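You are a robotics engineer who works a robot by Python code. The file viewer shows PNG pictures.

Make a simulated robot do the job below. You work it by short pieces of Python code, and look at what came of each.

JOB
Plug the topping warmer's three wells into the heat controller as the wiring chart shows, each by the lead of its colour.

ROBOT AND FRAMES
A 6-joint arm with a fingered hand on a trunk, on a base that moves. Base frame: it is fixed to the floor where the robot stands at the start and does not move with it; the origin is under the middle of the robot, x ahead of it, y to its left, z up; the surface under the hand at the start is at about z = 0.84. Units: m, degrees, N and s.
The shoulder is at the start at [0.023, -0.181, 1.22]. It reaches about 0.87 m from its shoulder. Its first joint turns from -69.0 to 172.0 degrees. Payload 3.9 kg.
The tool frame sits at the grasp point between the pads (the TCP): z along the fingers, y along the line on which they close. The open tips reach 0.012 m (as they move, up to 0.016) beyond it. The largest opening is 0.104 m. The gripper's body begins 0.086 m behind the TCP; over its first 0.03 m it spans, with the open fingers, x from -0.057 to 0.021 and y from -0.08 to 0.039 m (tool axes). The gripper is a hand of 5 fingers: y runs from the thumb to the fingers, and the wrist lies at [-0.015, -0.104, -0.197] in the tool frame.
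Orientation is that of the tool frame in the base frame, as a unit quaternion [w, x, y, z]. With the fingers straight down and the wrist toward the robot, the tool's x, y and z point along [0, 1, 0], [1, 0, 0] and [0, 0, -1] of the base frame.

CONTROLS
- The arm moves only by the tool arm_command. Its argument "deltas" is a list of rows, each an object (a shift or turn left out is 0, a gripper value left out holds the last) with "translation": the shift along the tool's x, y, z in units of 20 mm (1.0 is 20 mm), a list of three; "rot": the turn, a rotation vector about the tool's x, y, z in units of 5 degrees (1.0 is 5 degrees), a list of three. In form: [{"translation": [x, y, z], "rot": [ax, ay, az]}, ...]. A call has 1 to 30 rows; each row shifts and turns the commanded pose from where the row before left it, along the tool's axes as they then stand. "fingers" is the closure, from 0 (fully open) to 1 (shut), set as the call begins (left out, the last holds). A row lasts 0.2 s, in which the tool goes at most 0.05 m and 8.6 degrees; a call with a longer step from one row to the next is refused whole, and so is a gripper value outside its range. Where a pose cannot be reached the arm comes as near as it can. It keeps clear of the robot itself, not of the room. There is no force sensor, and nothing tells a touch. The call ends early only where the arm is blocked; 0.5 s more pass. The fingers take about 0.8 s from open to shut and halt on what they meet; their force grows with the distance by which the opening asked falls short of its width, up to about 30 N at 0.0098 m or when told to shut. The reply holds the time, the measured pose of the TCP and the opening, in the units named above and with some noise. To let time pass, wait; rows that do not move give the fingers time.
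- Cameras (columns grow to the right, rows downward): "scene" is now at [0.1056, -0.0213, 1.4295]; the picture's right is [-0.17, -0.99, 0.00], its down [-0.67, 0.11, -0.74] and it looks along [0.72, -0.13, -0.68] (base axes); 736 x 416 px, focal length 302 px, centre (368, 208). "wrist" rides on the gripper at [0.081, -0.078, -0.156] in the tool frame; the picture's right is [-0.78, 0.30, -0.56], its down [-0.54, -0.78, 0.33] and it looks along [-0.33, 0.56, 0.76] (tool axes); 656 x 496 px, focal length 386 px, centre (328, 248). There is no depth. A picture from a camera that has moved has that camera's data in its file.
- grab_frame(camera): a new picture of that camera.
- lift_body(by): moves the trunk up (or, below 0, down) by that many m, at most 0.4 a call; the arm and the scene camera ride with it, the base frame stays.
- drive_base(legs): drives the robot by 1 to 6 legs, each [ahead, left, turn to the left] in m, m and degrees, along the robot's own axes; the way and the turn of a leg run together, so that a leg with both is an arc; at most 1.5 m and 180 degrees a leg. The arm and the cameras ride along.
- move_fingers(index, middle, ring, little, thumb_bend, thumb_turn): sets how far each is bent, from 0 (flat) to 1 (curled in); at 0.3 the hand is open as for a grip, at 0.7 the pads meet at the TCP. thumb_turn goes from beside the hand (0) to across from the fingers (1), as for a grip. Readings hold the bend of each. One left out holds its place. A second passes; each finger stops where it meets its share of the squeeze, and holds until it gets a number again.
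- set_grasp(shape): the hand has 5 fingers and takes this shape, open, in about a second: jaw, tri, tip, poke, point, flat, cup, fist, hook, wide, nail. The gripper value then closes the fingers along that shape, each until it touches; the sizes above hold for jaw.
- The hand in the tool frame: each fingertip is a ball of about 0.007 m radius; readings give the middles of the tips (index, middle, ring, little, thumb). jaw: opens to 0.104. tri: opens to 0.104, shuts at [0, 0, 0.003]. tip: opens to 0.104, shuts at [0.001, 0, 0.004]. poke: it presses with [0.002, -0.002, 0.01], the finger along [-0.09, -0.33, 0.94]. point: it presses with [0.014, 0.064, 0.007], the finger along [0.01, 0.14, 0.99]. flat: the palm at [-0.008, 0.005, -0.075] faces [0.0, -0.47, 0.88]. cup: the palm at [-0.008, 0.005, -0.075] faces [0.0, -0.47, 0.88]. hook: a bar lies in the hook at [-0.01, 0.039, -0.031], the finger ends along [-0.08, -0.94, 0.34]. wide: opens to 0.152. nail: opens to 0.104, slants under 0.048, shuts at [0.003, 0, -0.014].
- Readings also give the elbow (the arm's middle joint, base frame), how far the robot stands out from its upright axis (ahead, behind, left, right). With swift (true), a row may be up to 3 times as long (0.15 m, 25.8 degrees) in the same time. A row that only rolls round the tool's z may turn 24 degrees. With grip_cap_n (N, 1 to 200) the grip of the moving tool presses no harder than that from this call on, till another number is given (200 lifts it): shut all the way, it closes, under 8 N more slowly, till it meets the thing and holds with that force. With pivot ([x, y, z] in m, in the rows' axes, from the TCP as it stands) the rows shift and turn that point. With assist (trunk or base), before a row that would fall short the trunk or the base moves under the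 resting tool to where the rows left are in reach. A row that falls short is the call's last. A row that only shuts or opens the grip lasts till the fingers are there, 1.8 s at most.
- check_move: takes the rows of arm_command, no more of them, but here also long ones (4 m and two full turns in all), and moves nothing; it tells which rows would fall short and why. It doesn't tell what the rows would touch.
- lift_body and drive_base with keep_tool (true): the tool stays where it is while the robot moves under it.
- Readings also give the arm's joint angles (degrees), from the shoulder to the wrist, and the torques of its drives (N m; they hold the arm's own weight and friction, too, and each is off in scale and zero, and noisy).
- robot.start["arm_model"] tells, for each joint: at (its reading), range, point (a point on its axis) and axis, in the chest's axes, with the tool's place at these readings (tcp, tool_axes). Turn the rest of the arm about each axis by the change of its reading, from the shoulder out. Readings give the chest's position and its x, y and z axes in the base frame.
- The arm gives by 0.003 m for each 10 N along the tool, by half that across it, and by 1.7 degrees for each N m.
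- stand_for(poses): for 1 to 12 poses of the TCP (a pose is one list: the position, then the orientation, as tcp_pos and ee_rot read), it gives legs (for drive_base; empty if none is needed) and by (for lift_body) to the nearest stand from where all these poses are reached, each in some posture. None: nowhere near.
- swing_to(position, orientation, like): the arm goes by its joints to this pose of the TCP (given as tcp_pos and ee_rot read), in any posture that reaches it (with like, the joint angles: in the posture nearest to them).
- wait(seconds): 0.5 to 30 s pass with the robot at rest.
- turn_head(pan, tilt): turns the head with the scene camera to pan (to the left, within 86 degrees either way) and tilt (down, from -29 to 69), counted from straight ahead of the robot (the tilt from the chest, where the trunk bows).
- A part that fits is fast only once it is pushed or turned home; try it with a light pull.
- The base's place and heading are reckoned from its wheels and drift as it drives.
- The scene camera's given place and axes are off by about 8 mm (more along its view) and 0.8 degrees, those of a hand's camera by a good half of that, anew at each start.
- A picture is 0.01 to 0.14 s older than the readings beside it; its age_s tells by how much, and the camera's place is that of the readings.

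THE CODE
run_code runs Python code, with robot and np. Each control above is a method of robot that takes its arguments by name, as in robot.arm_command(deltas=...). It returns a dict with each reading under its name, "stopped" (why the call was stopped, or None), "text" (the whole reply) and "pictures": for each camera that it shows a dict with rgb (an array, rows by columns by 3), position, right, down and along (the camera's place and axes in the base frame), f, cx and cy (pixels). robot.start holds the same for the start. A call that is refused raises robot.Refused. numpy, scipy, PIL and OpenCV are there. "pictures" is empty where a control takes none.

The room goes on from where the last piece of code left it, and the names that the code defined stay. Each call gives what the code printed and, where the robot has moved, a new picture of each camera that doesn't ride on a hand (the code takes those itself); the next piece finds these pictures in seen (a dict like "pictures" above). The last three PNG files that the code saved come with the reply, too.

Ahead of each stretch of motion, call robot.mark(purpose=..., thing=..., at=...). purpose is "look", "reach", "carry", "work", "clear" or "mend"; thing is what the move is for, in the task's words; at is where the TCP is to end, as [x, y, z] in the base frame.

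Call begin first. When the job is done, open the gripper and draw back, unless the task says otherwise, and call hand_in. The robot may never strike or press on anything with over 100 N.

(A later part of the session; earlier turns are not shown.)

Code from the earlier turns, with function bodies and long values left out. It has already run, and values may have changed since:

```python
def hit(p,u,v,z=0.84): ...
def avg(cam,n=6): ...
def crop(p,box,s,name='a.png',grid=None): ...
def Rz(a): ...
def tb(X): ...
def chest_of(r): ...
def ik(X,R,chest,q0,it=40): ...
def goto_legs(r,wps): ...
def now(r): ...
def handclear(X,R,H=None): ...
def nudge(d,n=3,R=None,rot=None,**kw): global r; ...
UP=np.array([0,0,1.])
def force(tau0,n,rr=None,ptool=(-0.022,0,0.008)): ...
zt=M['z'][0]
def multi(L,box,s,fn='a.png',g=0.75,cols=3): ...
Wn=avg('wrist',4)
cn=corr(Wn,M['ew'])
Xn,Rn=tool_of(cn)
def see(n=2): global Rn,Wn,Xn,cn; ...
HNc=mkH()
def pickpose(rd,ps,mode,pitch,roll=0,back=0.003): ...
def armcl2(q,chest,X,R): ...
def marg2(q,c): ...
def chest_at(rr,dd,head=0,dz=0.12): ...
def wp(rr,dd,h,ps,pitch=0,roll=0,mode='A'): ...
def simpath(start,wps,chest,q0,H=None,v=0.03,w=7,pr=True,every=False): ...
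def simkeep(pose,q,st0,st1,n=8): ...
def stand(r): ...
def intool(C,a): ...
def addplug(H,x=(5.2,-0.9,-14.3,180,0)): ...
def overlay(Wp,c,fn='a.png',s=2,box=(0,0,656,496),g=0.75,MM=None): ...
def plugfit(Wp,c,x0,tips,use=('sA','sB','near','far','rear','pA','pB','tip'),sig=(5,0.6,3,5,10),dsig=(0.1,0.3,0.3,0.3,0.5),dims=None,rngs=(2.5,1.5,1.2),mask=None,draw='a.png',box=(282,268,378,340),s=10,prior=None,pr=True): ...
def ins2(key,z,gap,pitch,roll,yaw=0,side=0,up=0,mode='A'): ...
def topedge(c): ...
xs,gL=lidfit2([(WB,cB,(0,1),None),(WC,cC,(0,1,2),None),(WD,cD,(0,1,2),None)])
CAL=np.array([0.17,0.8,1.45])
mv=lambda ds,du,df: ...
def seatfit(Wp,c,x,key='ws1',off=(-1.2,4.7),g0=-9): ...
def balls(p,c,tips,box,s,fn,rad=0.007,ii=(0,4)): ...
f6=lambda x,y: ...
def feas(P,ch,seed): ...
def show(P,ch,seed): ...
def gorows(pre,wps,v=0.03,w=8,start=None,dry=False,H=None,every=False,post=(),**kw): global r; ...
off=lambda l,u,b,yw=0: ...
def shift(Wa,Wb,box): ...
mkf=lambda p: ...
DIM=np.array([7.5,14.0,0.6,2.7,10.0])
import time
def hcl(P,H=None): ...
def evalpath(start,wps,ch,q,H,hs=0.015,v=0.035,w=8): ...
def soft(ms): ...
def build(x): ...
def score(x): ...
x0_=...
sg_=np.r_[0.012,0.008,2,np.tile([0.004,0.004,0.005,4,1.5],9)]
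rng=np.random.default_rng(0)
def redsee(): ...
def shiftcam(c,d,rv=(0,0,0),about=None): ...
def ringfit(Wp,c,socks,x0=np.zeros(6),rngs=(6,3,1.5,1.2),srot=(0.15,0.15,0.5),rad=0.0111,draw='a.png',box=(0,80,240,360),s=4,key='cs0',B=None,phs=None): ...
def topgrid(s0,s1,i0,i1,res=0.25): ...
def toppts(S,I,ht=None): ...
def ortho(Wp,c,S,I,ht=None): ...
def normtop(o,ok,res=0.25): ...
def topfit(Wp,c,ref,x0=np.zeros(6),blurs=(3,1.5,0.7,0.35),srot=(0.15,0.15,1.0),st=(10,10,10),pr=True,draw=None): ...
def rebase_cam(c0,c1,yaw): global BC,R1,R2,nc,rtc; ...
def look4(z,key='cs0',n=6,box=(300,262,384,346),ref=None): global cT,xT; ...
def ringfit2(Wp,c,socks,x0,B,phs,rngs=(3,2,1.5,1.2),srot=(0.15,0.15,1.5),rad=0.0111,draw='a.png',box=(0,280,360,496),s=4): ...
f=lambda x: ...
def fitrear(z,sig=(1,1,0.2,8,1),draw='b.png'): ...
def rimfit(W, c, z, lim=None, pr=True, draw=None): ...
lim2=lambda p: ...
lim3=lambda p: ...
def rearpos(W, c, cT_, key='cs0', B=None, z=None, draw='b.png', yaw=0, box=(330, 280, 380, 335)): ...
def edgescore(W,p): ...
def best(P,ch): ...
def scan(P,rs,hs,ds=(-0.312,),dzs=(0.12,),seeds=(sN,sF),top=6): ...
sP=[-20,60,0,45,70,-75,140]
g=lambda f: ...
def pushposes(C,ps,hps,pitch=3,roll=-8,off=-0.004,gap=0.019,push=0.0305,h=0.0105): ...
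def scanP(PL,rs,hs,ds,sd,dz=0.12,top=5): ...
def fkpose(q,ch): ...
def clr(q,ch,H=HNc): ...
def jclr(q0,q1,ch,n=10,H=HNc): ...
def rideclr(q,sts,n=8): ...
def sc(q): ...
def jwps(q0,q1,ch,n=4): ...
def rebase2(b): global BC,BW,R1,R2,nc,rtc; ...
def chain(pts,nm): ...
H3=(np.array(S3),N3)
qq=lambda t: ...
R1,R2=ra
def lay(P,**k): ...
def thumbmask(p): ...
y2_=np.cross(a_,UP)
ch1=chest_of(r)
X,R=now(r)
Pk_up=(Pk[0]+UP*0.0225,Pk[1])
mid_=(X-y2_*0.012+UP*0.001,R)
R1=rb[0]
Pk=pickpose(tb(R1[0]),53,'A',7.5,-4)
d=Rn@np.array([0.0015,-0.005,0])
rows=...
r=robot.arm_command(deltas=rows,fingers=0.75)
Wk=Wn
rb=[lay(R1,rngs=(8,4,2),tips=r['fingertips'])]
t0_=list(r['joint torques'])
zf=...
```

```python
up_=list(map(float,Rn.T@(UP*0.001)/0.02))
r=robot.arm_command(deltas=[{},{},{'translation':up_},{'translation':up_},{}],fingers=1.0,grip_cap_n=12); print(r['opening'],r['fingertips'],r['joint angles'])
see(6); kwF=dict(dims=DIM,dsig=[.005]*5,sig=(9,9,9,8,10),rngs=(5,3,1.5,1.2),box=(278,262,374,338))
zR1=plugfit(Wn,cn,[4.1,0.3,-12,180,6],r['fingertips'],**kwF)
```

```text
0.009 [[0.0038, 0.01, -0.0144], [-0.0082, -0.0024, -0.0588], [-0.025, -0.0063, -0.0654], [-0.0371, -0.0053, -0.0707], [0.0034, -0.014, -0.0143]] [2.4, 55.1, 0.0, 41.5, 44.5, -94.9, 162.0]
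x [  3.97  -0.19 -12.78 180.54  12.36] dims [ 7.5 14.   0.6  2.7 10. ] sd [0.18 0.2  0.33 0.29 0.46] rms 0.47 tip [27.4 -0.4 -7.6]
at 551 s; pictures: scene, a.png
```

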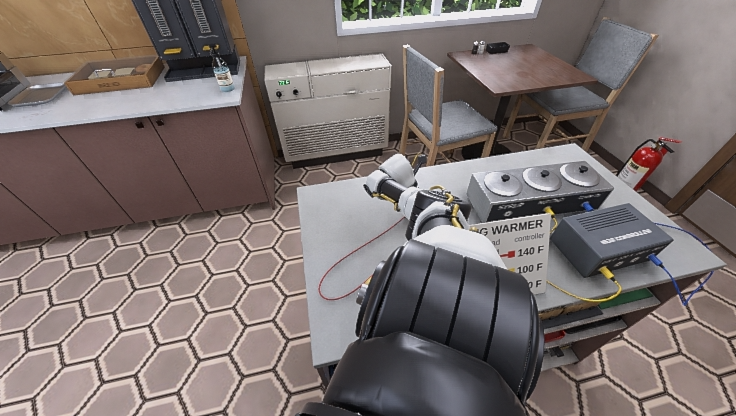

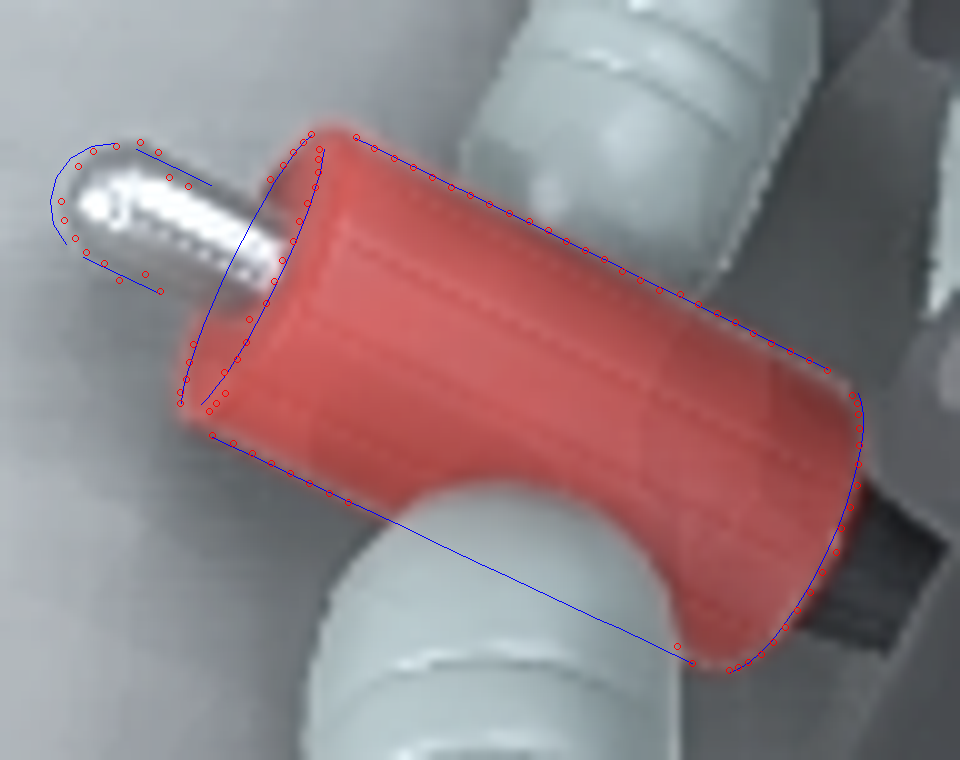

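```python
zR1=np.r_[4.0,-0.2,-13.5,180.5,5,DIM]; HPr=addplug(HNc,zR1[:5])
P0=now(r); ch1=chest_of(r); q0=np.array(r['joint angles']); st1=stand(r)
def build2(x):
    s2=(x[0],x[1],x[2]); W=x[3:].reshape(-1,6); P=[wp(*w) for w in W]
    return s2,[(P0[0]+UP*0.014,P0[1])]+P[:2],P[2:]+[ins2('ws0',zR1,0.018,4,-20)]
def score2(x):
    s2,a,b=build2(x); m1,q=evalpath(P0,a,ch1,q0,HPr,hs=0.012,v=0.025); m1=m1[3:]; ch2=chest_at(*s2)
    mk=[]
    for t in (0.33,0.67,1):
        c=chest_at(*(np.array(st1)*(1-t)+np.array(s2)*t)); q,e,_=ik(*a[-1],c,q,40); mk.append(marg2(q,armcl2(q,c,*a[-1])[0])-max(0,e-0.5)/3)
    m2,q=evalpath(a[-1],b,ch2,q,HPr,hs=0.012,v=0.025)
    f=[feas(ins2('ws0',zR1,g_,p,-20),ch2,q) for g_,p in ((0.0,4),(-0.02,6))]; m3=np.array([-3 if k is None else k[0] for k in f])
    ms=np.r_[m1,mk,m2,m3,m3,m3]
    return soft(ms)-np.sum(((x-x0_)/sg_)**2)*0.002,ms.min()
x0_=np.array([-0.40,-0.325,28, -0.165,0.31,.045,40,5,-6, -0.115,0.285,.07,28,4,-10, -0.05,0.25,.075,22,3,-15, 0.01,0.236,.065,12,3,-18])
sg_=np.r_[0.02,0.008,3,np.tile([0.006,0.005,0.002,4,1,2],4)]
x=x0_.copy(); t0=time.time(); s=score2(x); print(s); n=0
while time.time()-t0<55:
    y=x+sg_*rng.normal(size=len(x))*(rng.random(len(x))<0.18); y[1]=min(y[1],-0.32); s2=score2(y); n+=1
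    if s2[0]>s[0]: x,s=y,s2
print(n,s); print(x[:3].round(3)); print(x[3:].reshape(-1,6).round(3)); xo=x
S2,ra_,rb_=build2(x)
Pe,qe=simpath(P0,ra_,ch1,q0,H=HPr,every=True); qe=simkeep(Pe,qe,st1,S2); Pe,qe=simpath(Pe,rb_,chest_at(*S2),qe,H=HPr,every=True)
```

```text
(np.float64(-4.832721348562779), np.float64(-65.9503429448442))
258 (np.float64(-4.305919606786988), np.float64(-62.966805091893036))
[-0.423 -0.325 28.   ]
[[ -0.165   0.309   0.046  40.      5.006  -6.   ]
 [ -0.115   0.285   0.07   29.775   2.79  -10.   ]
 [ -0.056   0.252   0.075  22.      3.109 -13.654]
 [  0.01    0.236   0.065  12.      4.31  -18.   ]]
0 [-0.187  0.321] -0.008 [  8  53   0  34  39 -93 158] (0.033, 'chart', 'fore') (-2, 'index', 'table') 0.0
1 [-0.187  0.321] 0.003 [  3  56   0  41  44 -95 161] (0.034, 'chart', 'fore') (8, 'index', 'table') 0.0
2 [-0.185  0.32 ] 0.015 [ -7  60   0  51  53 -95 164] (0.045, 'chart', 'fore') (20, 'index', 'table') 0.0
3 [-0.176  0.314] 0.025 [-22  67   0  62  65 -89 166] (0.074, 'chart', 'fore') (30, 'index', 'table') 0.0
4 [-0.164  0.307] 0.035 [-42  79   0  70  82 -75 166] (0.091, 'chart', 'bracket') (40, 'index', 'table') 0.1
5 [-0.146  0.298] 0.045 [-66  99   0  66 116 -56 154] (0.124, 'chart', 'j7') (50, 'index', 'table') 153.6
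6 [-0.128  0.289] 0.053 [-66  93   0  66 109 -57 150] (0.112, 'chart', 'bracket') (57, 'index', 'table') 37.0
7 [-0.118  0.284] 0.057 [-66  94   0  63 114 -55 144] (0.112, 'chart', 'j7') (56, 'index', 'warmer') 48.5
n 8 err 153.6 arm (0.033, 'chart', 'fore', 0) hand (-2, 'index', 'table', 0) 
 qmin [-66.  53.   0.  34.  39. -95. 144.] qmax [  8.  99.   0.  70. 116. -55. 166.] dq 35.0 end [-66.  94.   0.  63. 114. -55. 144.]
keep arm (0.077, 'chart', 'bracket') end [-66. 143.   0.  77. 128. -44. 158.] 119.8
0 [-0.118  0.284] 0.057 [-66 143   0  77 128 -44 158] (0.114, 'chart', 'j7') (56, 'index', 'warmer') 119.8
1 [-0.11   0.278] 0.059 [-66 141   0  79 125 -43 158] (0.107, 'chart', 'j7') (50, 'index', 'warmer') 107.0
2 [-0.093  0.267] 0.061 [-66 137   0  83 118 -42 160] (0.093, 'chart', 'j7') (40, 'index', 'warmer') 82.4
3 [-0.071  0.255] 0.062 [-66 131   0  86 109 -41 161] (0.077, 'chart', 'j7') (36, 'index', 'warmer') 53.9
4 [-0.048  0.247] 0.062 [-66 124   0  88 100 -40 160] (0.063, 'chart', 'j7') (27, 'pin', 'warmer') 27.1
5 [-0.023  0.24 ] 0.059 [-66 117   0  88  93 -40 157] (0.046, 'chart', 'bracket') (19, 'pin', 'warmer') 5.5
6 [0.001 0.236] 0.054 [-66 112   0  87  89 -38 152] (0.035, 'chart', 'bracket') (22, 'pin', 'warmer') 0.0
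7 [0.022 0.234] 0.045 [-66 111   0  83  90 -34 144] (0.037, 'chart', 'j7') (22, 'pin', 'warmer') 19.8
8 [0.039 0.233] 0.032 [-66 111   0  80  95 -29 137] (0.037, 'chart', 'j7') (21, 'pin', 'warmer') 61.2
9 [0.047 0.233] 0.025 [-66 111   0  78  98 -26 133] (0.037, 'chart', 'j7') (20, 'pin', 'warmer') 81.3
n 10 err 119.8 arm (0.035, 'chart', 'bracket', 6) hand (19, 'pin', 'warmer', 5) 
 qmin [-66. 111.   0.  77.  89. -44. 133.] qmax [-66. 143.   0.  88. 128. -26. 161.] dq 9.0 end [-66. 111.   0.  78.  98. -26. 133.]
at 551 s; pictures: none, as the robot has not moved
```

```python
for HO in [(-0.185,0.32,.04,40,4,-4),(-0.18,0.315,.045,30,2,0),(-0.17,0.31,.045,25,2,5),(-0.16,0.30,.05,20,2,10)]:
    P=wp(*HO); print(HO,show(P,ch1,q0))
    for s2 in [(-0.44,-0.325,25),(-0.40,-0.325,28),(-0.40,-0.33,35),(-0.36,-0.34,33),(-0.45,-0.325,35),(-0.32,-0.34,38)]:
        print('    ',s2,[show(P,chest_at(*(np.array(st1)*(1-t)+np.array(s2)*t)),[10,55,0,50,40,-95,150]) for t in (0.5,1)])
for s2 in [(-0.44,-0.325,25),(-0.40,-0.325,28),(-0.40,-0.33,35),(-0.36,-0.34,33),(-0.45,-0.325,35),(-0.32,-0.34,38)]:
    print(s2,[show(ins2('ws0',zR1,g_,4,ro),chest_at(*s2),[-10,60,0,60,50,-65,110]) for ro in (-20,-10) for g_ in (0.02,-0.018)])
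```

```text
(-0.185, 0.32, 0.04, 40, 4, -4) ([-16, 65, 0, 60, 60, -93, 160], 0.066)
     (-0.44, -0.325, 25) [([29, 39, 0, 42, 11, -103, 143], 0.015), 'x13']
     (-0.4, -0.325, 28) [([26, 39, 0, 46, 13, -106, 146], 0.009), 'x33']
     (-0.4, -0.33, 35) [([20, 44, 0, 50, 21, -106, 149], 0.01), ([45, 25, 0, 27, -5, -100, 145], 0.026)]
     (-0.36, -0.34, 33) [([26, 40, 0, 46, 15, -106, 148], 0.009), 'x10']
     (-0.45, -0.325, 35) [([17, 46, 0, 51, 24, -105, 148], 0.014), ([40, 30, 0, 32, -1, -101, 142], 0.024)]
     (-0.32, -0.34, 38) [([22, 42, 0, 50, 20, -108, 151], 0.008), 'x3']
(-0.18, 0.315, 0.045, 30, 2, 0) ([-21, 66, 0, 64, 58, -93, 154], 0.067)
     (-0.44, -0.325, 25) [([25, 38, 0, 47, 7, -105, 134], 0.007), 'x42']
     (-0.4, -0.325, 28) [([23, 39, 0, 50, 9, -107, 137], 0.002), ([54, 17, 0, 13, -18, -93, 136], 0.045)]
     (-0.4, -0.33, 35) [([17, 43, 0, 54, 17, -108, 140], 0.004), ([41, 25, 0, 33, -9, -103, 135], 0.014)]
     (-0.36, -0.34, 33) [([23, 40, 0, 50, 11, -108, 138], 0.002), 'x5']
     (-0.45, -0.325, 35) [([14, 46, 0, 55, 21, -106, 140], 0.009), ([36, 29, 0, 38, -5, -103, 132], 0.013)]
     (-0.32, -0.34, 38) [([19, 41, 0, 54, 15, -110, 142], 0.001), ([49, 20, 0, 21, -11, -100, 141], 0.027)]
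(-0.17, 0.31, 0.045, 25, 2, 5) ([-21, 64, 0, 65, 50, -95, 150], 0.053)
     (-0.44, -0.325, 25) [([24, 37, 0, 47, 2, -104, 130], 0.001), 'x8']
     (-0.4, -0.325, 28) [([22, 38, 0, 50, 3, -107, 132], -0.005), ([51, 16, 0, 16, -23, -95, 132], 0.031)]
     (-0.4, -0.33, 35) [([16, 42, 0, 54, 11, -108, 135], -0.004), ([40, 24, 0, 33, -14, -103, 131], 0.007)]
     (-0.36, -0.34, 33) [([21, 38, 0, 50, 5, -108, 134], -0.006), 'x3']
     (-0.45, -0.325, 35) [([12, 45, 0, 54, 14, -106, 135], 0.0), ([34, 29, 0, 38, -10, -102, 128], 0.007)]
     (-0.32, -0.34, 38) [([18, 40, 0, 53, 9, -110, 137], -0.007), ([48, 20, 0, 22, -17, -101, 137], 0.017)]
(-0.16, 0.3, 0.05, 20, 2, 10) ([-26, 65, 0, 69, 48, -96, 151], 0.044)
     (-0.44, -0.325, 25) [([19, 37, 0, 52, -2, -106, 127], -0.003), ([46, 17, 0, 23, -29, -95, 125], 0.027)]
     (-0.4, -0.325, 28) [([18, 37, 0, 54, -1, -108, 129], -0.008), ([43, 16, 0, 29, -27, -100, 127], 0.013)]
     (-0.4, -0.33, 35) [([11, 42, 0, 58, 7, -109, 132], -0.007), ([35, 23, 0, 40, -19, -105, 126], -0.001)]
     (-0.36, -0.34, 33) [([17, 38, 0, 54, 1, -109, 131], -0.009), ([46, 17, 0, 24, -25, -100, 130], 0.014)]
     (-0.45, -0.325, 35) [([8, 45, 0, 59, 11, -108, 133], -0.002), ([30, 28, 0, 44, -14, -104, 124], 0.001)]
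     (-0.32, -0.34, 38) [([14, 39, 0, 57, 5, -112, 134], -0.011), ([41, 19, 0, 31, -21, -105, 132], 0.002)]
(-0.44, -0.325, 25) [([-1, 56, 0, 66, 41, -76, 106], 0.011), ([18, 49, 0, 48, 30, -76, 94], 0.024), ([1, 51, 0, 68, 26, -81, 109], -0.008), ([17, 46, 0, 51, 17, -78, 99], 0.005)]
(-0.4, -0.325, 28) [([-12, 60, 0, 77, 46, -75, 117], 0.01), ([6, 53, 0, 62, 36, -79, 106], 0.022), ([-7, 54, 0, 77, 30, -83, 118], -0.008), ([7, 48, 0, 62, 21, -82, 108], 0.003)]
(-0.4, -0.33, 35) [([-49, 84, 0, 81, 72, -48, 134], 0.008), ([-16, 65, 0, 67, 55, -69, 116], 0.029), ([-32, 71, 0, 82, 49, -69, 135], -0.006), ([-11, 60, 0, 69, 38, -77, 120], 0.01)]
(-0.36, -0.34, 33) [([-22, 66, 0, 82, 52, -71, 128], 0.01), ([-3, 57, 0, 68, 43, -78, 115], 0.022), ([-15, 58, 0, 81, 35, -83, 127], -0.007), ([1, 51, 0, 68, 27, -84, 116], 0.006)]
(-0.45, -0.325, 35) [([-49, 82, 0, 73, 77, -46, 124], 0.011), ([-14, 66, 0, 58, 58, -65, 107], 0.033), ([-39, 75, 0, 76, 56, -60, 131], -0.004), ([-13, 62, 0, 61, 42, -70, 114], 0.015)]
(-0.32, -0.34, 38) ['x5', ([-20, 66, 0, 78, 53, -73, 129], 0.027), ([-28, 67, 0, 89, 44, -79, 141], -0.007), ([-12, 58, 0, 77, 36, -84, 128], 0.007)]
at 551 s; pictures: none, as the robot has not moved
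```

```python
def build2(x):
    s2=(x[0],x[1],x[2]); W=x[4:].reshape(-1,6); P=[wp(*w) for w in W]
    return s2,[(P0[0]+UP*0.014,P0[1])]+P[:1],P[1:]+[ins2('ws0',zR1,0.015,4,x[3])]
def score2(x):
    s2,a,b=build2(x); m1,q=evalpath(P0,a,ch1,q0,HPr,hs=0.012,v=0.03); m1=m1[-2:]; ch2=chest_at(*s2)
    mk=[]
    for t in (0.25,0.5,0.75,1):
        c=chest_at(*(np.array(st1)*(1-t)+np.array(s2)*t)); q,e,_=ik(*a[-1],c,q,40); mk.append(marg2(q,armcl2(q,c,*a[-1])[0])-max(0,e-0.5)/3)
    m2,q=evalpath(a[-1],b,ch2,q,HPr,hs=0.012,v=0.035)
    f=[feas(ins2('ws0',zR1,g_,p,x[3]),ch2,q) for g_,p in ((0.0,4),(-0.02,6))]; m3=np.array([-3 if k is None else k[0] for k in f])
    ms=np.r_[m1,mk,mk,m2,m3,m3]
    return soft(ms)-np.sum(((x-x0_)/sg_)**2)*0.001,ms.min()
x0_=np.array([-0.45,-0.325,31,-28, -0.19,0.31,.07,30,3,-14, -0.12,0.28,.08,22,2,-20, -0.05,0.25,.08,18,2,-25, 0.01,0.238,.065,10,3,-27])
sg_=np.r_[0.02,0.008,2.5,1.5,np.tile([0.008,0.006,0.005,4,1.2,2.5],4)]
def optimise(score,x,T,clip=lambda y:y,p=0.18,k=1.0):
    t0=time.time(); s=score(x); n=0; print('start',s)
    while time.time()-t0<T:
        y=clip(x+k*rng.choice([0.4,1,1.6])*sg_*rng.normal(size=len(x))*(rng.random(len(x))<p)); s2=score(y); n+=1
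        if s2[0]>s[0]: x,s=y,s2
    print(n,s); return x
def clip2(y): y[1]=min(y[1],-0.318); y[3]=max(y[3],-32); y[9::6]=np.maximum(y[9::6],-34); return y
x=optimise(score2,x0_.copy(),70,clip2)
print(x[:4].round(3)); print(x[4:].reshape(-1,6).round(3)); xo=x
S2,ra_,rb_=build2(x)
Pe,qe=simpath(P0,ra_,ch1,q0,H=HPr,every=True); qe=simkeep(Pe,qe,st1,S2); Pe,qe=simpath(Pe,rb_,chest_at(*S2),qe,H=HPr,every=True)
```

```text
start (np.float64(-4.8083884863402115), np.float64(-47.50718788489158))
647 (np.float64(1.078835887897225), np.float64(0.5830346485167552))
[ -0.465  -0.318  30.217 -29.677]
[[ -0.155   0.335   0.058  34.696   2.788  -8.509]
 [ -0.13    0.301   0.079   1.17   -1.091 -31.286]
 [ -0.051   0.249   0.072  21.679   1.88  -17.056]
 [ -0.021   0.245   0.055   1.874  -2.401 -21.477]]
0 [-0.187  0.321] -0.008 [  8  53   0  34  39 -93 158] (0.033, 'chart', 'fore') (-2, 'index', 'table') 0.0
1 [-0.187  0.321] 0.002 [  4  55   0  40  44 -95 161] (0.034, 'chart', 'fore') (7, 'index', 'table') 0.0
2 [-0.186  0.322] 0.015 [ -5  60   0  50  52 -96 163] (0.045, 'chart', 'fore') (20, 'index', 'table') 0.1
3 [-0.181  0.324] 0.029 [-15  65   0  58  61 -92 163] (0.069, 'chart', 'fore') (34, 'index', 'table') 0.0
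4 [-0.173  0.328] 0.04 [-24  70   0  61  69 -86 160] (0.094, 'chart', 'fore') (45, 'index', 'table') 0.0
5 [-0.164  0.332] 0.045 [-29  73   0  62  74 -82 157] (0.104, 'chart', 'fore') (49, 'index', 'table') 0.0
6 [-0.158  0.334] 0.045 [-30  74   0  61  75 -80 154] (0.107, 'chart', 'fore') (50, 'index', 'table') 0.0
n 7 err 0.1 arm (0.033, 'chart', 'fore', 0) hand (-2, 'index', 'table', 0) 
 qmin [-30.  53.   0.  34.  39. -96. 154.] qmax [  8.  74.   0.  62.  75. -80. 163.] dq 10.0 end [-30.  74.   0.  61.  75. -80. 154.]
keep arm (0.025, 'chart', 'fore') end [ 43.  31.   0.  32.  -1. -97. 131.] 0.0
0 [-0.158  0.334] 0.045 [ 43  31   0  32  -1 -97 131] (0.032, 'chart', 'fore') (50, 'index', 'table') 0.0
1 [-0.158  0.334] 0.048 [ 40  31   0  37   1 -98 129] (0.029, 'chart', 'fore') (52, 'index', 'table') 0.0
2 [-0.157  0.332] 0.053 [  36   34    0   45    6 -100  125] (0.027, 'chart', 'fore') (56, 'index', 'table') 0.0
3 [-0.155  0.328] 0.058 [  31   36    0   53   13 -101  121] (0.029, 'chart', 'fore') (60, 'index', 'table') 0.0
4 [-0.152  0.323] 0.062 [  26   40    0   60   20 -101  118] (0.035, 'chart', 'fore') (63, 'index', 'table') 0.0
5 [-0.148  0.315] 0.065 [ 21  44   0  65  28 -99 115] (0.044, 'chart', 'fore') (65, 'index', 'table') 0.0
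6 [-0.143  0.307] 0.067 [ 16  48   0  70  37 -96 112] (0.056, 'chart', 'fore') (64, 'index', 'table') 0.0
7 [-0.138  0.299] 0.068 [ 11  52   0  72  45 -92 108] (0.064, 'chart', 'fore') (58, 'index', 'warmer') 0.0
8 [-0.127  0.288] 0.067 [  6  54   0  76  46 -92 114] (0.065, 'chart', 'fore') (47, 'index', 'warmer') 0.0
9 [-0.104  0.273] 0.065 [  0  58   0  80  48 -91 122] (0.064, 'chart', 'bracket') (29, 'index', 'warmer') 0.0
10 [-0.079  0.259] 0.063 [ -6  61   0  82  49 -90 130] (0.056, 'chart', 'bracket') (27, 'index', 'warmer') 0.0
11 [-0.058  0.249] 0.06 [ -8  62   0  82  48 -91 136] (0.049, 'chart', 'bracket') (34, 'pin', 'warmer') 0.0
12 [-0.048  0.246] 0.056 [-10  63   0  81  50 -87 131] (0.047, 'chart', 'bracket') (27, 'pin', 'warmer') 0.0
13 [-0.041  0.244] 0.051 [-12  64   0  79  52 -84 124] (0.046, 'chart', 'bracket') (23, 'pin', 'warmer') 0.0
14 [-0.033  0.243] 0.046 [-12  65   0  77  53 -81 116] (0.043, 'chart', 'bracket') (19, 'pin', 'warmer') 0.0
15 [-0.019  0.241] 0.04 [-15  66   0  74  57 -75 111] (0.042, 'chart', 'bracket') (16, 'pin', 'warmer') 0.0
16 [0.006 0.239] 0.034 [-19  69   0  70  65 -67 109] (0.038, 'chart', 'bracket') (17, 'pin', 'warmer') 0.1
17 [0.031 0.237] 0.029 [-19  69   0  64  70 -63 104] (0.034, 'chart', 'j7') (17, 'pin', 'warmer') 0.0
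18 [0.045 0.236] 0.026 [-17  68   0  60  71 -62 100] (0.033, 'chart', 'j7') (17, 'pin', 'warmer') 0.0
n 19 err 0.1 arm (0.027, 'chart', 'fore', 2) hand (16, 'pin', 'warmer', 15) 
 qmin [ -19.   31.    0.   32.   -1. -101.  100.] qmax [ 43.  69.   0.  82.  71. -62. 136.] dq 8.0 end [-17.  68.   0.  60.  71. -62. 100.]
at 551 s; pictures: none, as the robot has not moved
```

```python
HO3=wp(-0.158,0.332,.058,34,3,-9)
print(handclear(*ins2('ws0',zR1,-0.0105,4,-29),HNc),show(ins2('ws0',zR1,-0.02,5,-29),chest_at(*S2),[-10,60,0,60,50,-65,110]))
robot.mark(purpose='carry',thing='red lead, first plug, to the SYRUP socket',at=[float(v) for v in HO3[0]])
gorows([],[(P0[0]+UP*0.016,P0[1]),HO3],v=0.009,w=5,H=HPr)
see(8); print(r['fingertips']); crop(Wn,(0,0,656,496),2,'b.png')
zR1f=plugfit(Wn,cn,[4.1,0.3,-13,180,4],r['fingertips'],use=('sA','sB','far','rear','pA','pB','tip'),**kwF)
```

```text
{'camera': ('lids', 60), 'flange': ('warmer', 60), 'index': ('warmer', 5), 'little': ('ctrl', 49), 'middle': ('warmer', 21), 'palm': ('warmer', 3), 'ring': ('warmer', 37), 'thumb': ('warmer', 2)} ([7, 60, 0, 42, 55, -69, 88], 0.045)
n 9 err 0.0 arm (0.032, 'chart', 'fore', 1) hand (-2, 'index', 'table', 0) 
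 qmin [-36.  53.   0.  34.  39. -96. 156.] qmax [  8.  77.   0.  64.  79. -76. 163.] dq 7.0
{'stopped': None, 'time_s': 553.3, 'tcp_pos': [0.5622, -0.3492, 0.8878], 'ee_rot': [-0.054, 0.423, 0.902, -0.062], 'opening': 0.0089, 'bend': [0.75, 1.0, 1.0, 1.0, 0.5, 1.0], 'joint angles': [-42.9, 81.3, 0.0, 66.4, 85.6, -71.8, 157.7], 'joint torques': [1.78, 14.29, 0.2, -1.62, -0.95, -0.49, 0.05], 'chest position': [1.118, -0.8434, 1.3417]}
!! ["joints allow a turn about the tool's z of: [20.0, 0.0]"]
 err mm [-0.2  0.8  0.5] deg [-0.34 -0.19 -0.27]
[[0.0038, 0.01, -0.0144], [-0.0079, -0.0023, -0.0588], [-0.0259, -0.0038, -0.0661], [-0.0371, -0.0053, -0.0707], [0.0034, -0.014, -0.0143]]
x [  4.25   0.17 -12.37 182.15   2.33] dims [ 7.5 14.   0.6  2.7 10. ] sd [0.2  0.22 0.37 0.51 0.97] rms 0.22 tip [ 28.2  -0.7 -11.4]
at 554 s; pictures: scene, b.png, a.png
```

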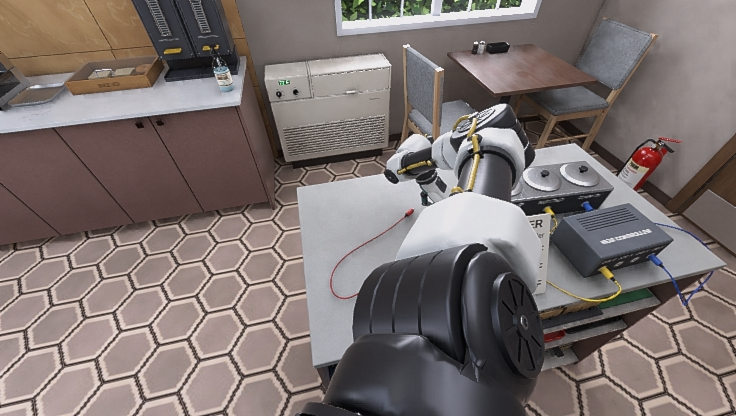

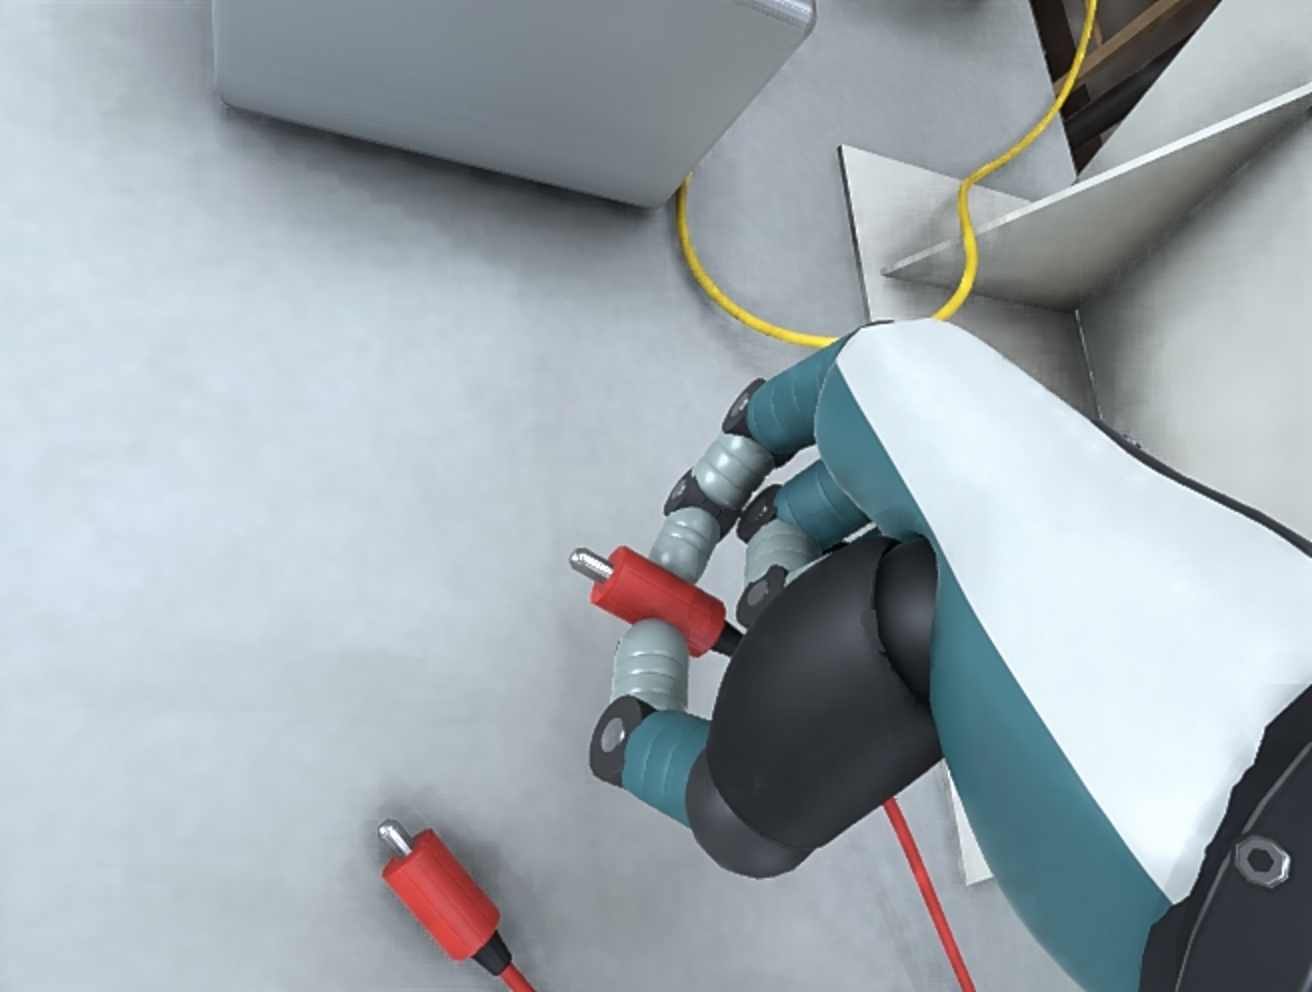

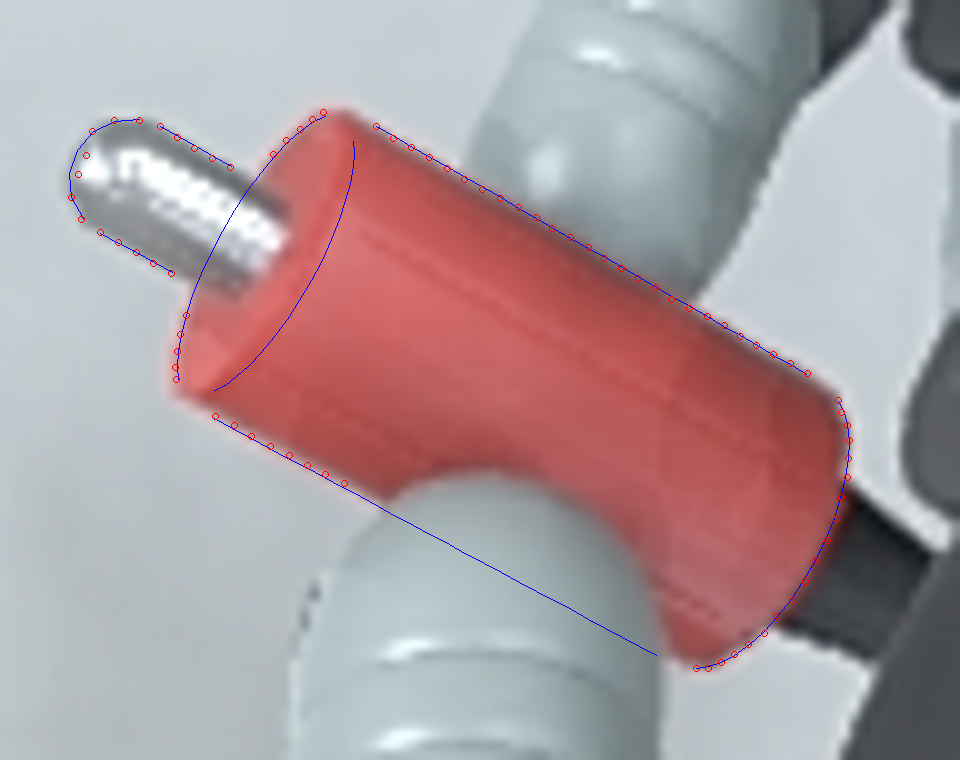

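```python
zR1=zR1f.copy(); Wred=Wn
ra=lay(R2,rngs=(10,6,3,2))
S2=(-0.465,-0.32,30.5); print(simkeep(now(r),np.array(r['joint angles']),stand(r),S2,n=14))
legs,_=goto_legs(r,[S2]); print(legs)
robot.mark(purpose='carry',thing='red lead, first plug, to the SYRUP socket',at=[float(v) for v in now(r)[0]])
r=robot.drive_base(legs=legs,keep_tool=True); print(r['text'])
see(6); print(stand(r)); rb=lay(ra,rngs=(14,8,4,2)); print((rb[0]-ra[0]).round(4)); overlay(Wn,cn,'a.png',2)
```

```text
red tb [-0.2159  0.3765] psi 57.2 n 91 rms 0.18
keep arm (0.024, 'chart', 'fore') end [ 41.  31.   0.  35.   1. -98. 131.] 0.0
[ 40.859   31.0988   0.      35.2061   0.5866 -97.7188 131.038 ]
[[-0.03010863508868879, -0.03965598770061243, -24.71005367063526]]
time_s: 557.5
tcp_pos: [0.5692, -0.3443, 0.8901]
ee_rot: [-0.056, 0.428, 0.9, -0.06]
opening: 0.009
shape: nail
bend: [0.75, 1.0, 1.0, 1.0, 0.5, 1.0]
fingertips: [[0.0038, 0.01, -0.0144], [-0.0079, -0.0023, -0.0588], [-0.0259, -0.0038, -0.0661], [-0.0371, -0.0053, -0.0707], [0.0034, -0.014, -0.0143]]
joint angles: [39.3, 30.9, 0.0, 39.2, 0.7, -100.0, 131.7]
joint torques: [12.17, 9.06, 0.26, 4.04, -1.39, -0.41, 0.06]
elbow: [0.8158, -0.5297, 1.1426]
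trunk travel left (down, up): [-0.445, 0.012]
robot x, y, heading: [1.1049, -0.8204, -165.9]
stands out: [0.527, 0.318, 0.293, 0.632]
chest position: [1.136, -0.8068, 1.3409]
chest axes: [[-0.9696, -0.2445, -0.0015], [0.2445, -0.9696, 0.0041], [-0.0025, 0.0036, 1.0]]
head pan, tilt: [-68.0, 45.0]
(np.float64(-0.467), np.float64(-0.318), np.float64(29.8))
red tb [-0.2079  0.3736] psi 57.9 n 90 rms 0.16
[0.0049 0.0069 0.    ]
at 558 s; pictures: scene, a.png
```

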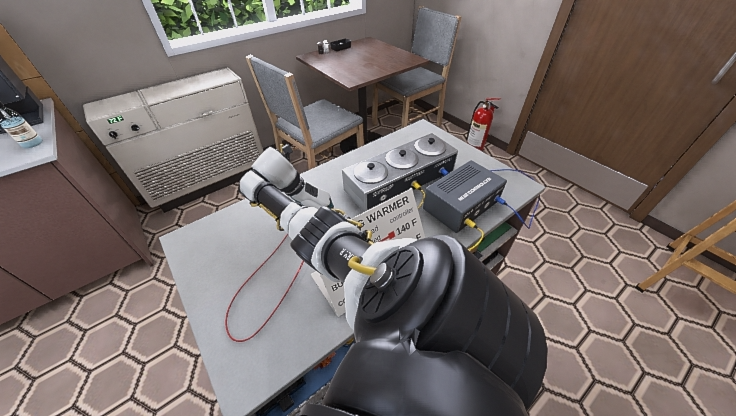

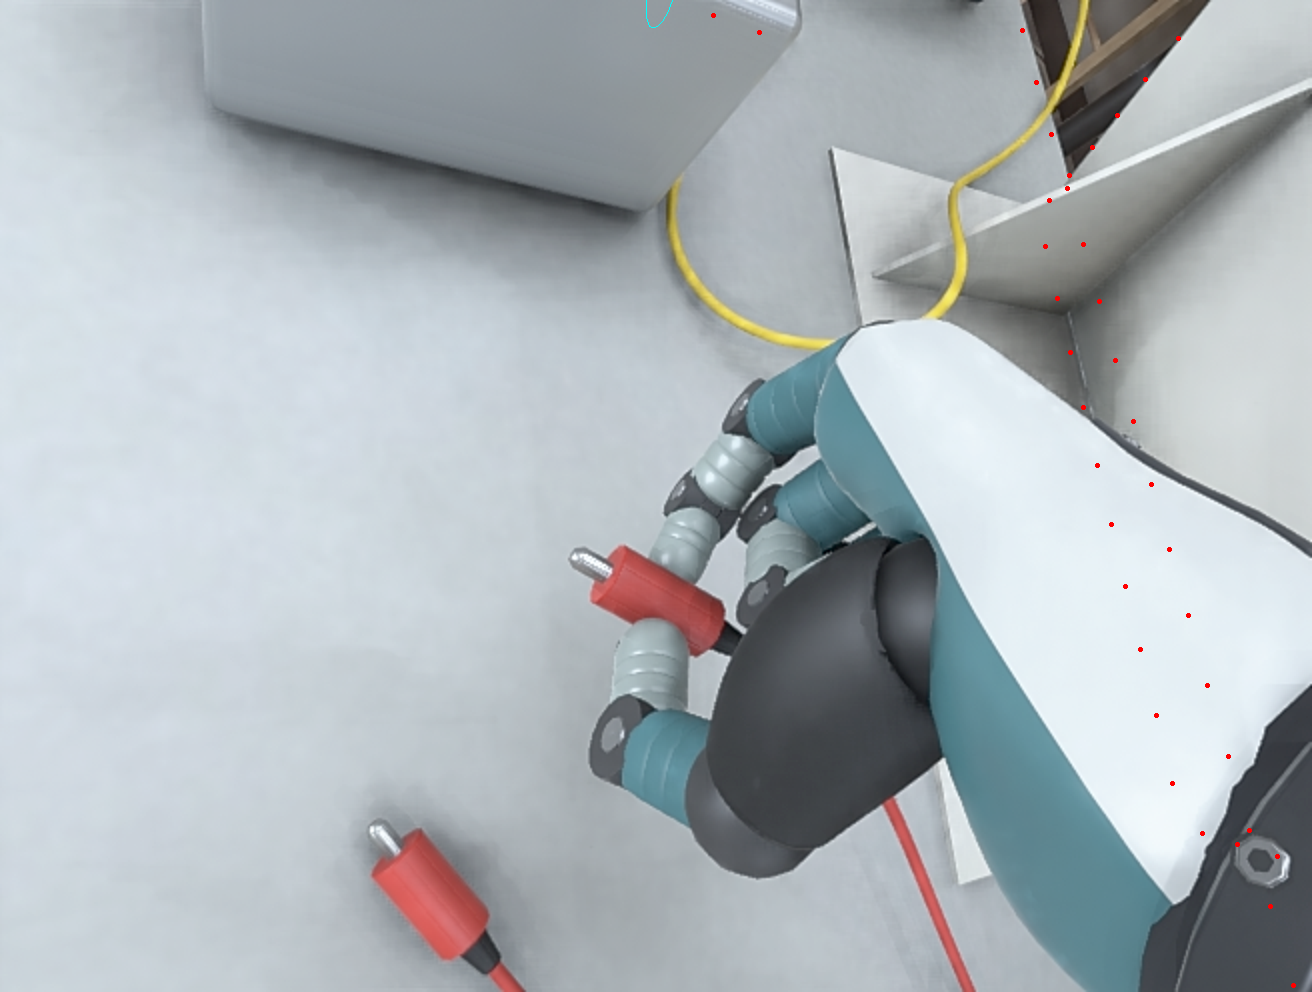

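```python
def reg_pair(Pseen,Pmodel,yaw):
    cc=np.array([0.85,-0.15,0]); b=Pmodel-(Rz(yaw)@(Pseen-cc)+cc); return np.array([b[0],b[1],yaw])
rebase2(reg_pair(rb[0],R2[0],0.65)); print(tb(R2[0]),tb(rb[0]),stand(r))
for nm,(u,v),z_ in (('plate corner (0.0365,0.1845)',(832/2,148/2),zt+0.002),('gusset tip (-0.024,0.1765)',(873/2,274/2),zt+0.002)): print(nm,tb(hit(cn,u,v,z_)).round(4))
zR1[2]=-13.3; HPr=addplug(HNc,zR1[:5])
Pi=ins2('ws0',zR1,0.018,4,-28)
rb_=[wp(-0.125,0.298,.078,22,2,-20),wp(-0.055,0.25,.08,15,1,-25),wp(0.005,0.236,.066,8,2,-27),Pi]
gorows([],rb_,v=0.02,w=6,H=HPr,dry=True,every=True)
print(gL,CAL)
```

```text
[-0.2163  0.3754] [-0.2163  0.3754] (np.float64(-0.467), np.float64(-0.319), np.float64(30.5))
plate corner (0.0365,0.1845) [0.0338 0.1792]
gusset tip (-0.024,0.1765) [-0.0251  0.171 ]
0 [-0.162  0.329] 0.048 34 [ 41  31   0  36   0 -98 131] (0.029, 'chart', 'fore') (52, 'index', 'table') 0.0
1 [-0.158  0.324] 0.051 33 [  37   32    0   43    4 -101  130] (0.025, 'chart', 'fore') (55, 'index', 'table') 0.0
2 [-0.15   0.316] 0.058 29 [  29   36    0   55   11 -103  129] (0.026, 'chart', 'fore') (61, 'index', 'table') 0.1
3 [-0.139  0.305] 0.064 25 [  21   41    0   65   22 -103  128] (0.039, 'chart', 'fore') (66, 'index', 'table') 0.1
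4 [-0.126  0.294] 0.066 22 [  14   47    0   72   31 -100  129] (0.048, 'chart', 'fore') (53, 'index', 'warmer') 0.1
5 [-0.112  0.282] 0.067 20 [  7  52   0  76  38 -98 130] (0.055, 'chart', 'fore') (40, 'index', 'warmer') 0.0
6 [-0.096  0.269] 0.068 18 [  0  57   0  80  46 -93 131] (0.061, 'chart', 'bracket') (31, 'index', 'warmer') 0.0
7 [-0.079  0.258] 0.068 17 [ -8  64   0  82  54 -87 132] (0.064, 'chart', 'bracket') (29, 'index', 'warmer') 0.1
8 [-0.062  0.249] 0.068 15 [-16  70   0  83  62 -79 132] (0.061, 'chart', 'j7') (32, 'index', 'warmer') 0.1
9 [-0.045  0.243] 0.067 13 [-24  76   0  83  69 -71 130] (0.055, 'chart', 'j7') (26, 'pin', 'warmer') 0.1
10 [-0.026  0.238] 0.062 11 [-30  80   0  81  74 -64 127] (0.049, 'chart', 'j7') (20, 'pin', 'warmer') 0.0
11 [-0.007  0.235] 0.056 9 [-31  80   0  78  76 -61 122] (0.043, 'chart', 'j7') (22, 'pin', 'warmer') 0.0
12 [0.01  0.233] 0.05 8 [-29  77   0  74  75 -60 116] (0.037, 'chart', 'j7') (22, 'pin', 'warmer') 0.1
13 [0.026 0.232] 0.04 7 [-25  73   0  69  73 -61 110] (0.032, 'chart', 'j7') (22, 'pin', 'warmer') 0.0
14 [0.039 0.232] 0.03 6 [-20  70   0  64  70 -62 105] (0.029, 'chart', 'j7') (21, 'pin', 'warmer') 0.0
15 [0.045 0.233] 0.025 6 [-17  68   0  61  68 -63 102] (0.029, 'chart', 'bracket') (20, 'pin', 'warmer') 0.0
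n 15 err 0.1 arm (0.025, 'chart', 'fore', 1) hand (20, 'pin', 'warmer', 10) 
 qmin [ -31.   31.    0.   36.   -0. -103.  102.] qmax [ 41.  80.   0.  83.  76. -60. 132.] dq 12.0
every row is in reach
[54.9416  5.8265  0.4637] [0.17 0.8  1.45]
at 558 s; pictures: scene
```

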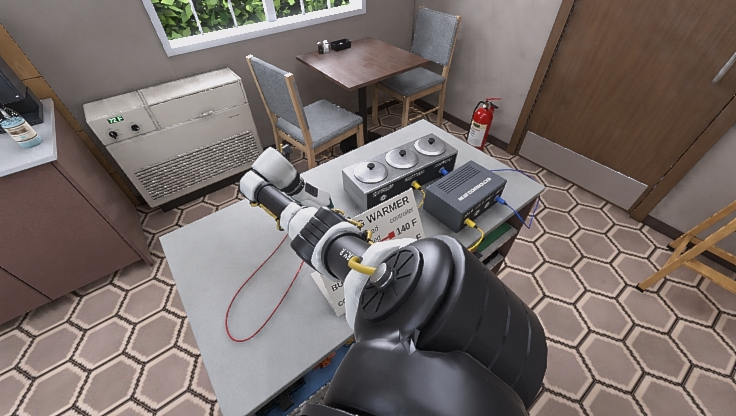

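```python
rb_=[wp(-0.125,0.298,.076,22,2,-17),wp(-0.06,0.25,.073,17,1,-18),wp(0.005,0.233,.058,9,1,-23)]
gorows([],rb_,v=0.02,w=6,H=HPr,dry=True,every=True)
```

```text
0 [-0.162  0.329] 0.048 34 [ 41  31   0  36   0 -98 131] (0.029, 'chart', 'fore') (52, 'index', 'table') 0.0
1 [-0.157  0.324] 0.051 32 [  36   32    0   43    4 -101  130] (0.024, 'chart', 'fore') (55, 'index', 'table') 0.0
2 [-0.147  0.314] 0.058 29 [  29   36    0   55   11 -103  128] (0.025, 'chart', 'fore') (61, 'index', 'table') 0.1
3 [-0.135  0.302] 0.063 24 [  21   41    0   66   20 -103  127] (0.036, 'chart', 'fore') (64, 'index', 'warmer') 0.1
4 [-0.121  0.29 ] 0.063 21 [  14   45    0   71   27 -102  128] (0.041, 'chart', 'fore') (50, 'index', 'warmer') 0.0
5 [-0.106  0.277] 0.063 20 [   9   49    0   75   32 -100  129] (0.045, 'chart', 'fore') (38, 'index', 'warmer') 0.0
6 [-0.091  0.265] 0.062 19 [  3  54   0  78  38 -97 130] (0.049, 'chart', 'bracket') (32, 'index', 'warmer') 0.0
7 [-0.075  0.254] 0.061 18 [ -3  58   0  81  44 -94 131] (0.048, 'chart', 'bracket') (33, 'index', 'warmer') 0.0
8 [-0.059  0.246] 0.06 16 [ -9  63   0  82  49 -89 131] (0.05, 'chart', 'bracket') (36, 'index', 'warmer') 0.0
9 [-0.041  0.239] 0.057 14 [-15  68   0  82  56 -81 130] (0.049, 'chart', 'bracket') (26, 'pin', 'warmer') 0.0
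10 [-0.023  0.235] 0.053 12 [-21  71   0  80  61 -75 127] (0.044, 'chart', 'j7') (24, 'pin', 'warmer') 0.0
11 [-0.008  0.232] 0.048 10 [-23  73   0  78  64 -70 123] (0.04, 'chart', 'j7') (25, 'pin', 'warmer') 0.0
12 [-0.     0.231] 0.046 9 [-24  73   0  76  65 -69 121] (0.038, 'chart', 'j7') (25, 'palm', 'chart') 0.0
n 12 err 0.1 arm (0.024, 'chart', 'fore', 1) hand (24, 'pin', 'warmer', 10) 
 qmin [ -24.   31.    0.   36.   -0. -103.  121.] qmax [ 41.  73.   0.  82.  65. -69. 131.] dq 12.0
every row is in reach
at 558 s; pictures: scene
```

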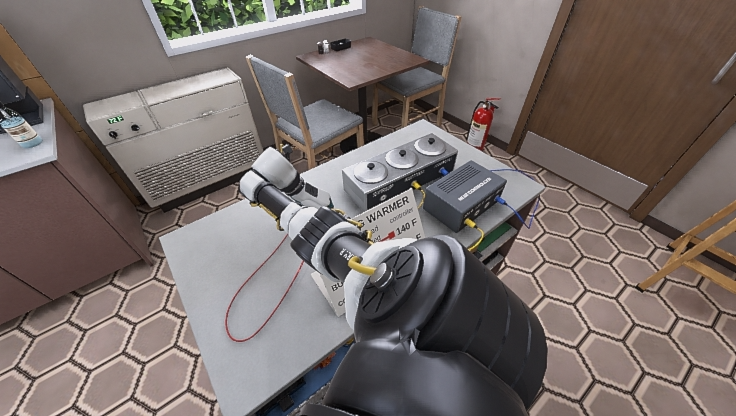

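```python
robot.mark(purpose='carry',thing='red lead, first plug, to the SYRUP socket',at=[float(v) for v in rb_[-1][0]])
gorows([],rb_,v=0.018,w=6,H=HPr)
see(8); VR1=(Wn,cn); print(r['fingertips']); overlay(Wn,cn,'b.png',2); Sc=avg('scene',4); crop(Sc,(210,130,450,330),5,'s.png')
```

```text
n 13 err 0.1 arm (0.024, 'chart', 'fore', 1) hand (24, 'pin', 'warmer', 11) 
 qmin [ -24.   31.    0.   36.   -0. -103.  121.] qmax [ 41.  73.   0.  82.  65. -69. 131.] dq 11.0
{'stopped': None, 'time_s': 561.8, 'tcp_pos': [0.7102, -0.2149, 0.8866], 'ee_rot': [-0.054, 0.218, 0.955, -0.191], 'opening': 0.0082, 'bend': [0.75, 1.0, 1.0, 1.0, 0.5, 1.0], 'joint angles': [-28.8, 76.2, 0.0, 78.2, 68.3, -65.1, 123.8], 'joint torques': [3.74, 16.29, 0.22, -0.24, -1.1, -0.18, 0.0], 'chest position': [1.1363, -0.8054, 1.3414]}
!! ["joints allow a turn about the tool's z of: [40.0, 0.0]"]
 err mm [ 1.9  2.4 -1.6] deg [ 0.2   0.14 -0.2 ]
[[0.0038, 0.01, -0.0144], [-0.0079, -0.0023, -0.0588], [-0.0259, -0.0038, -0.0661], [-0.0371, -0.0053, -0.0707], [0.0037, -0.0134, -0.0147]]
at 562 s; pictures: scene, b.png, s.png
```

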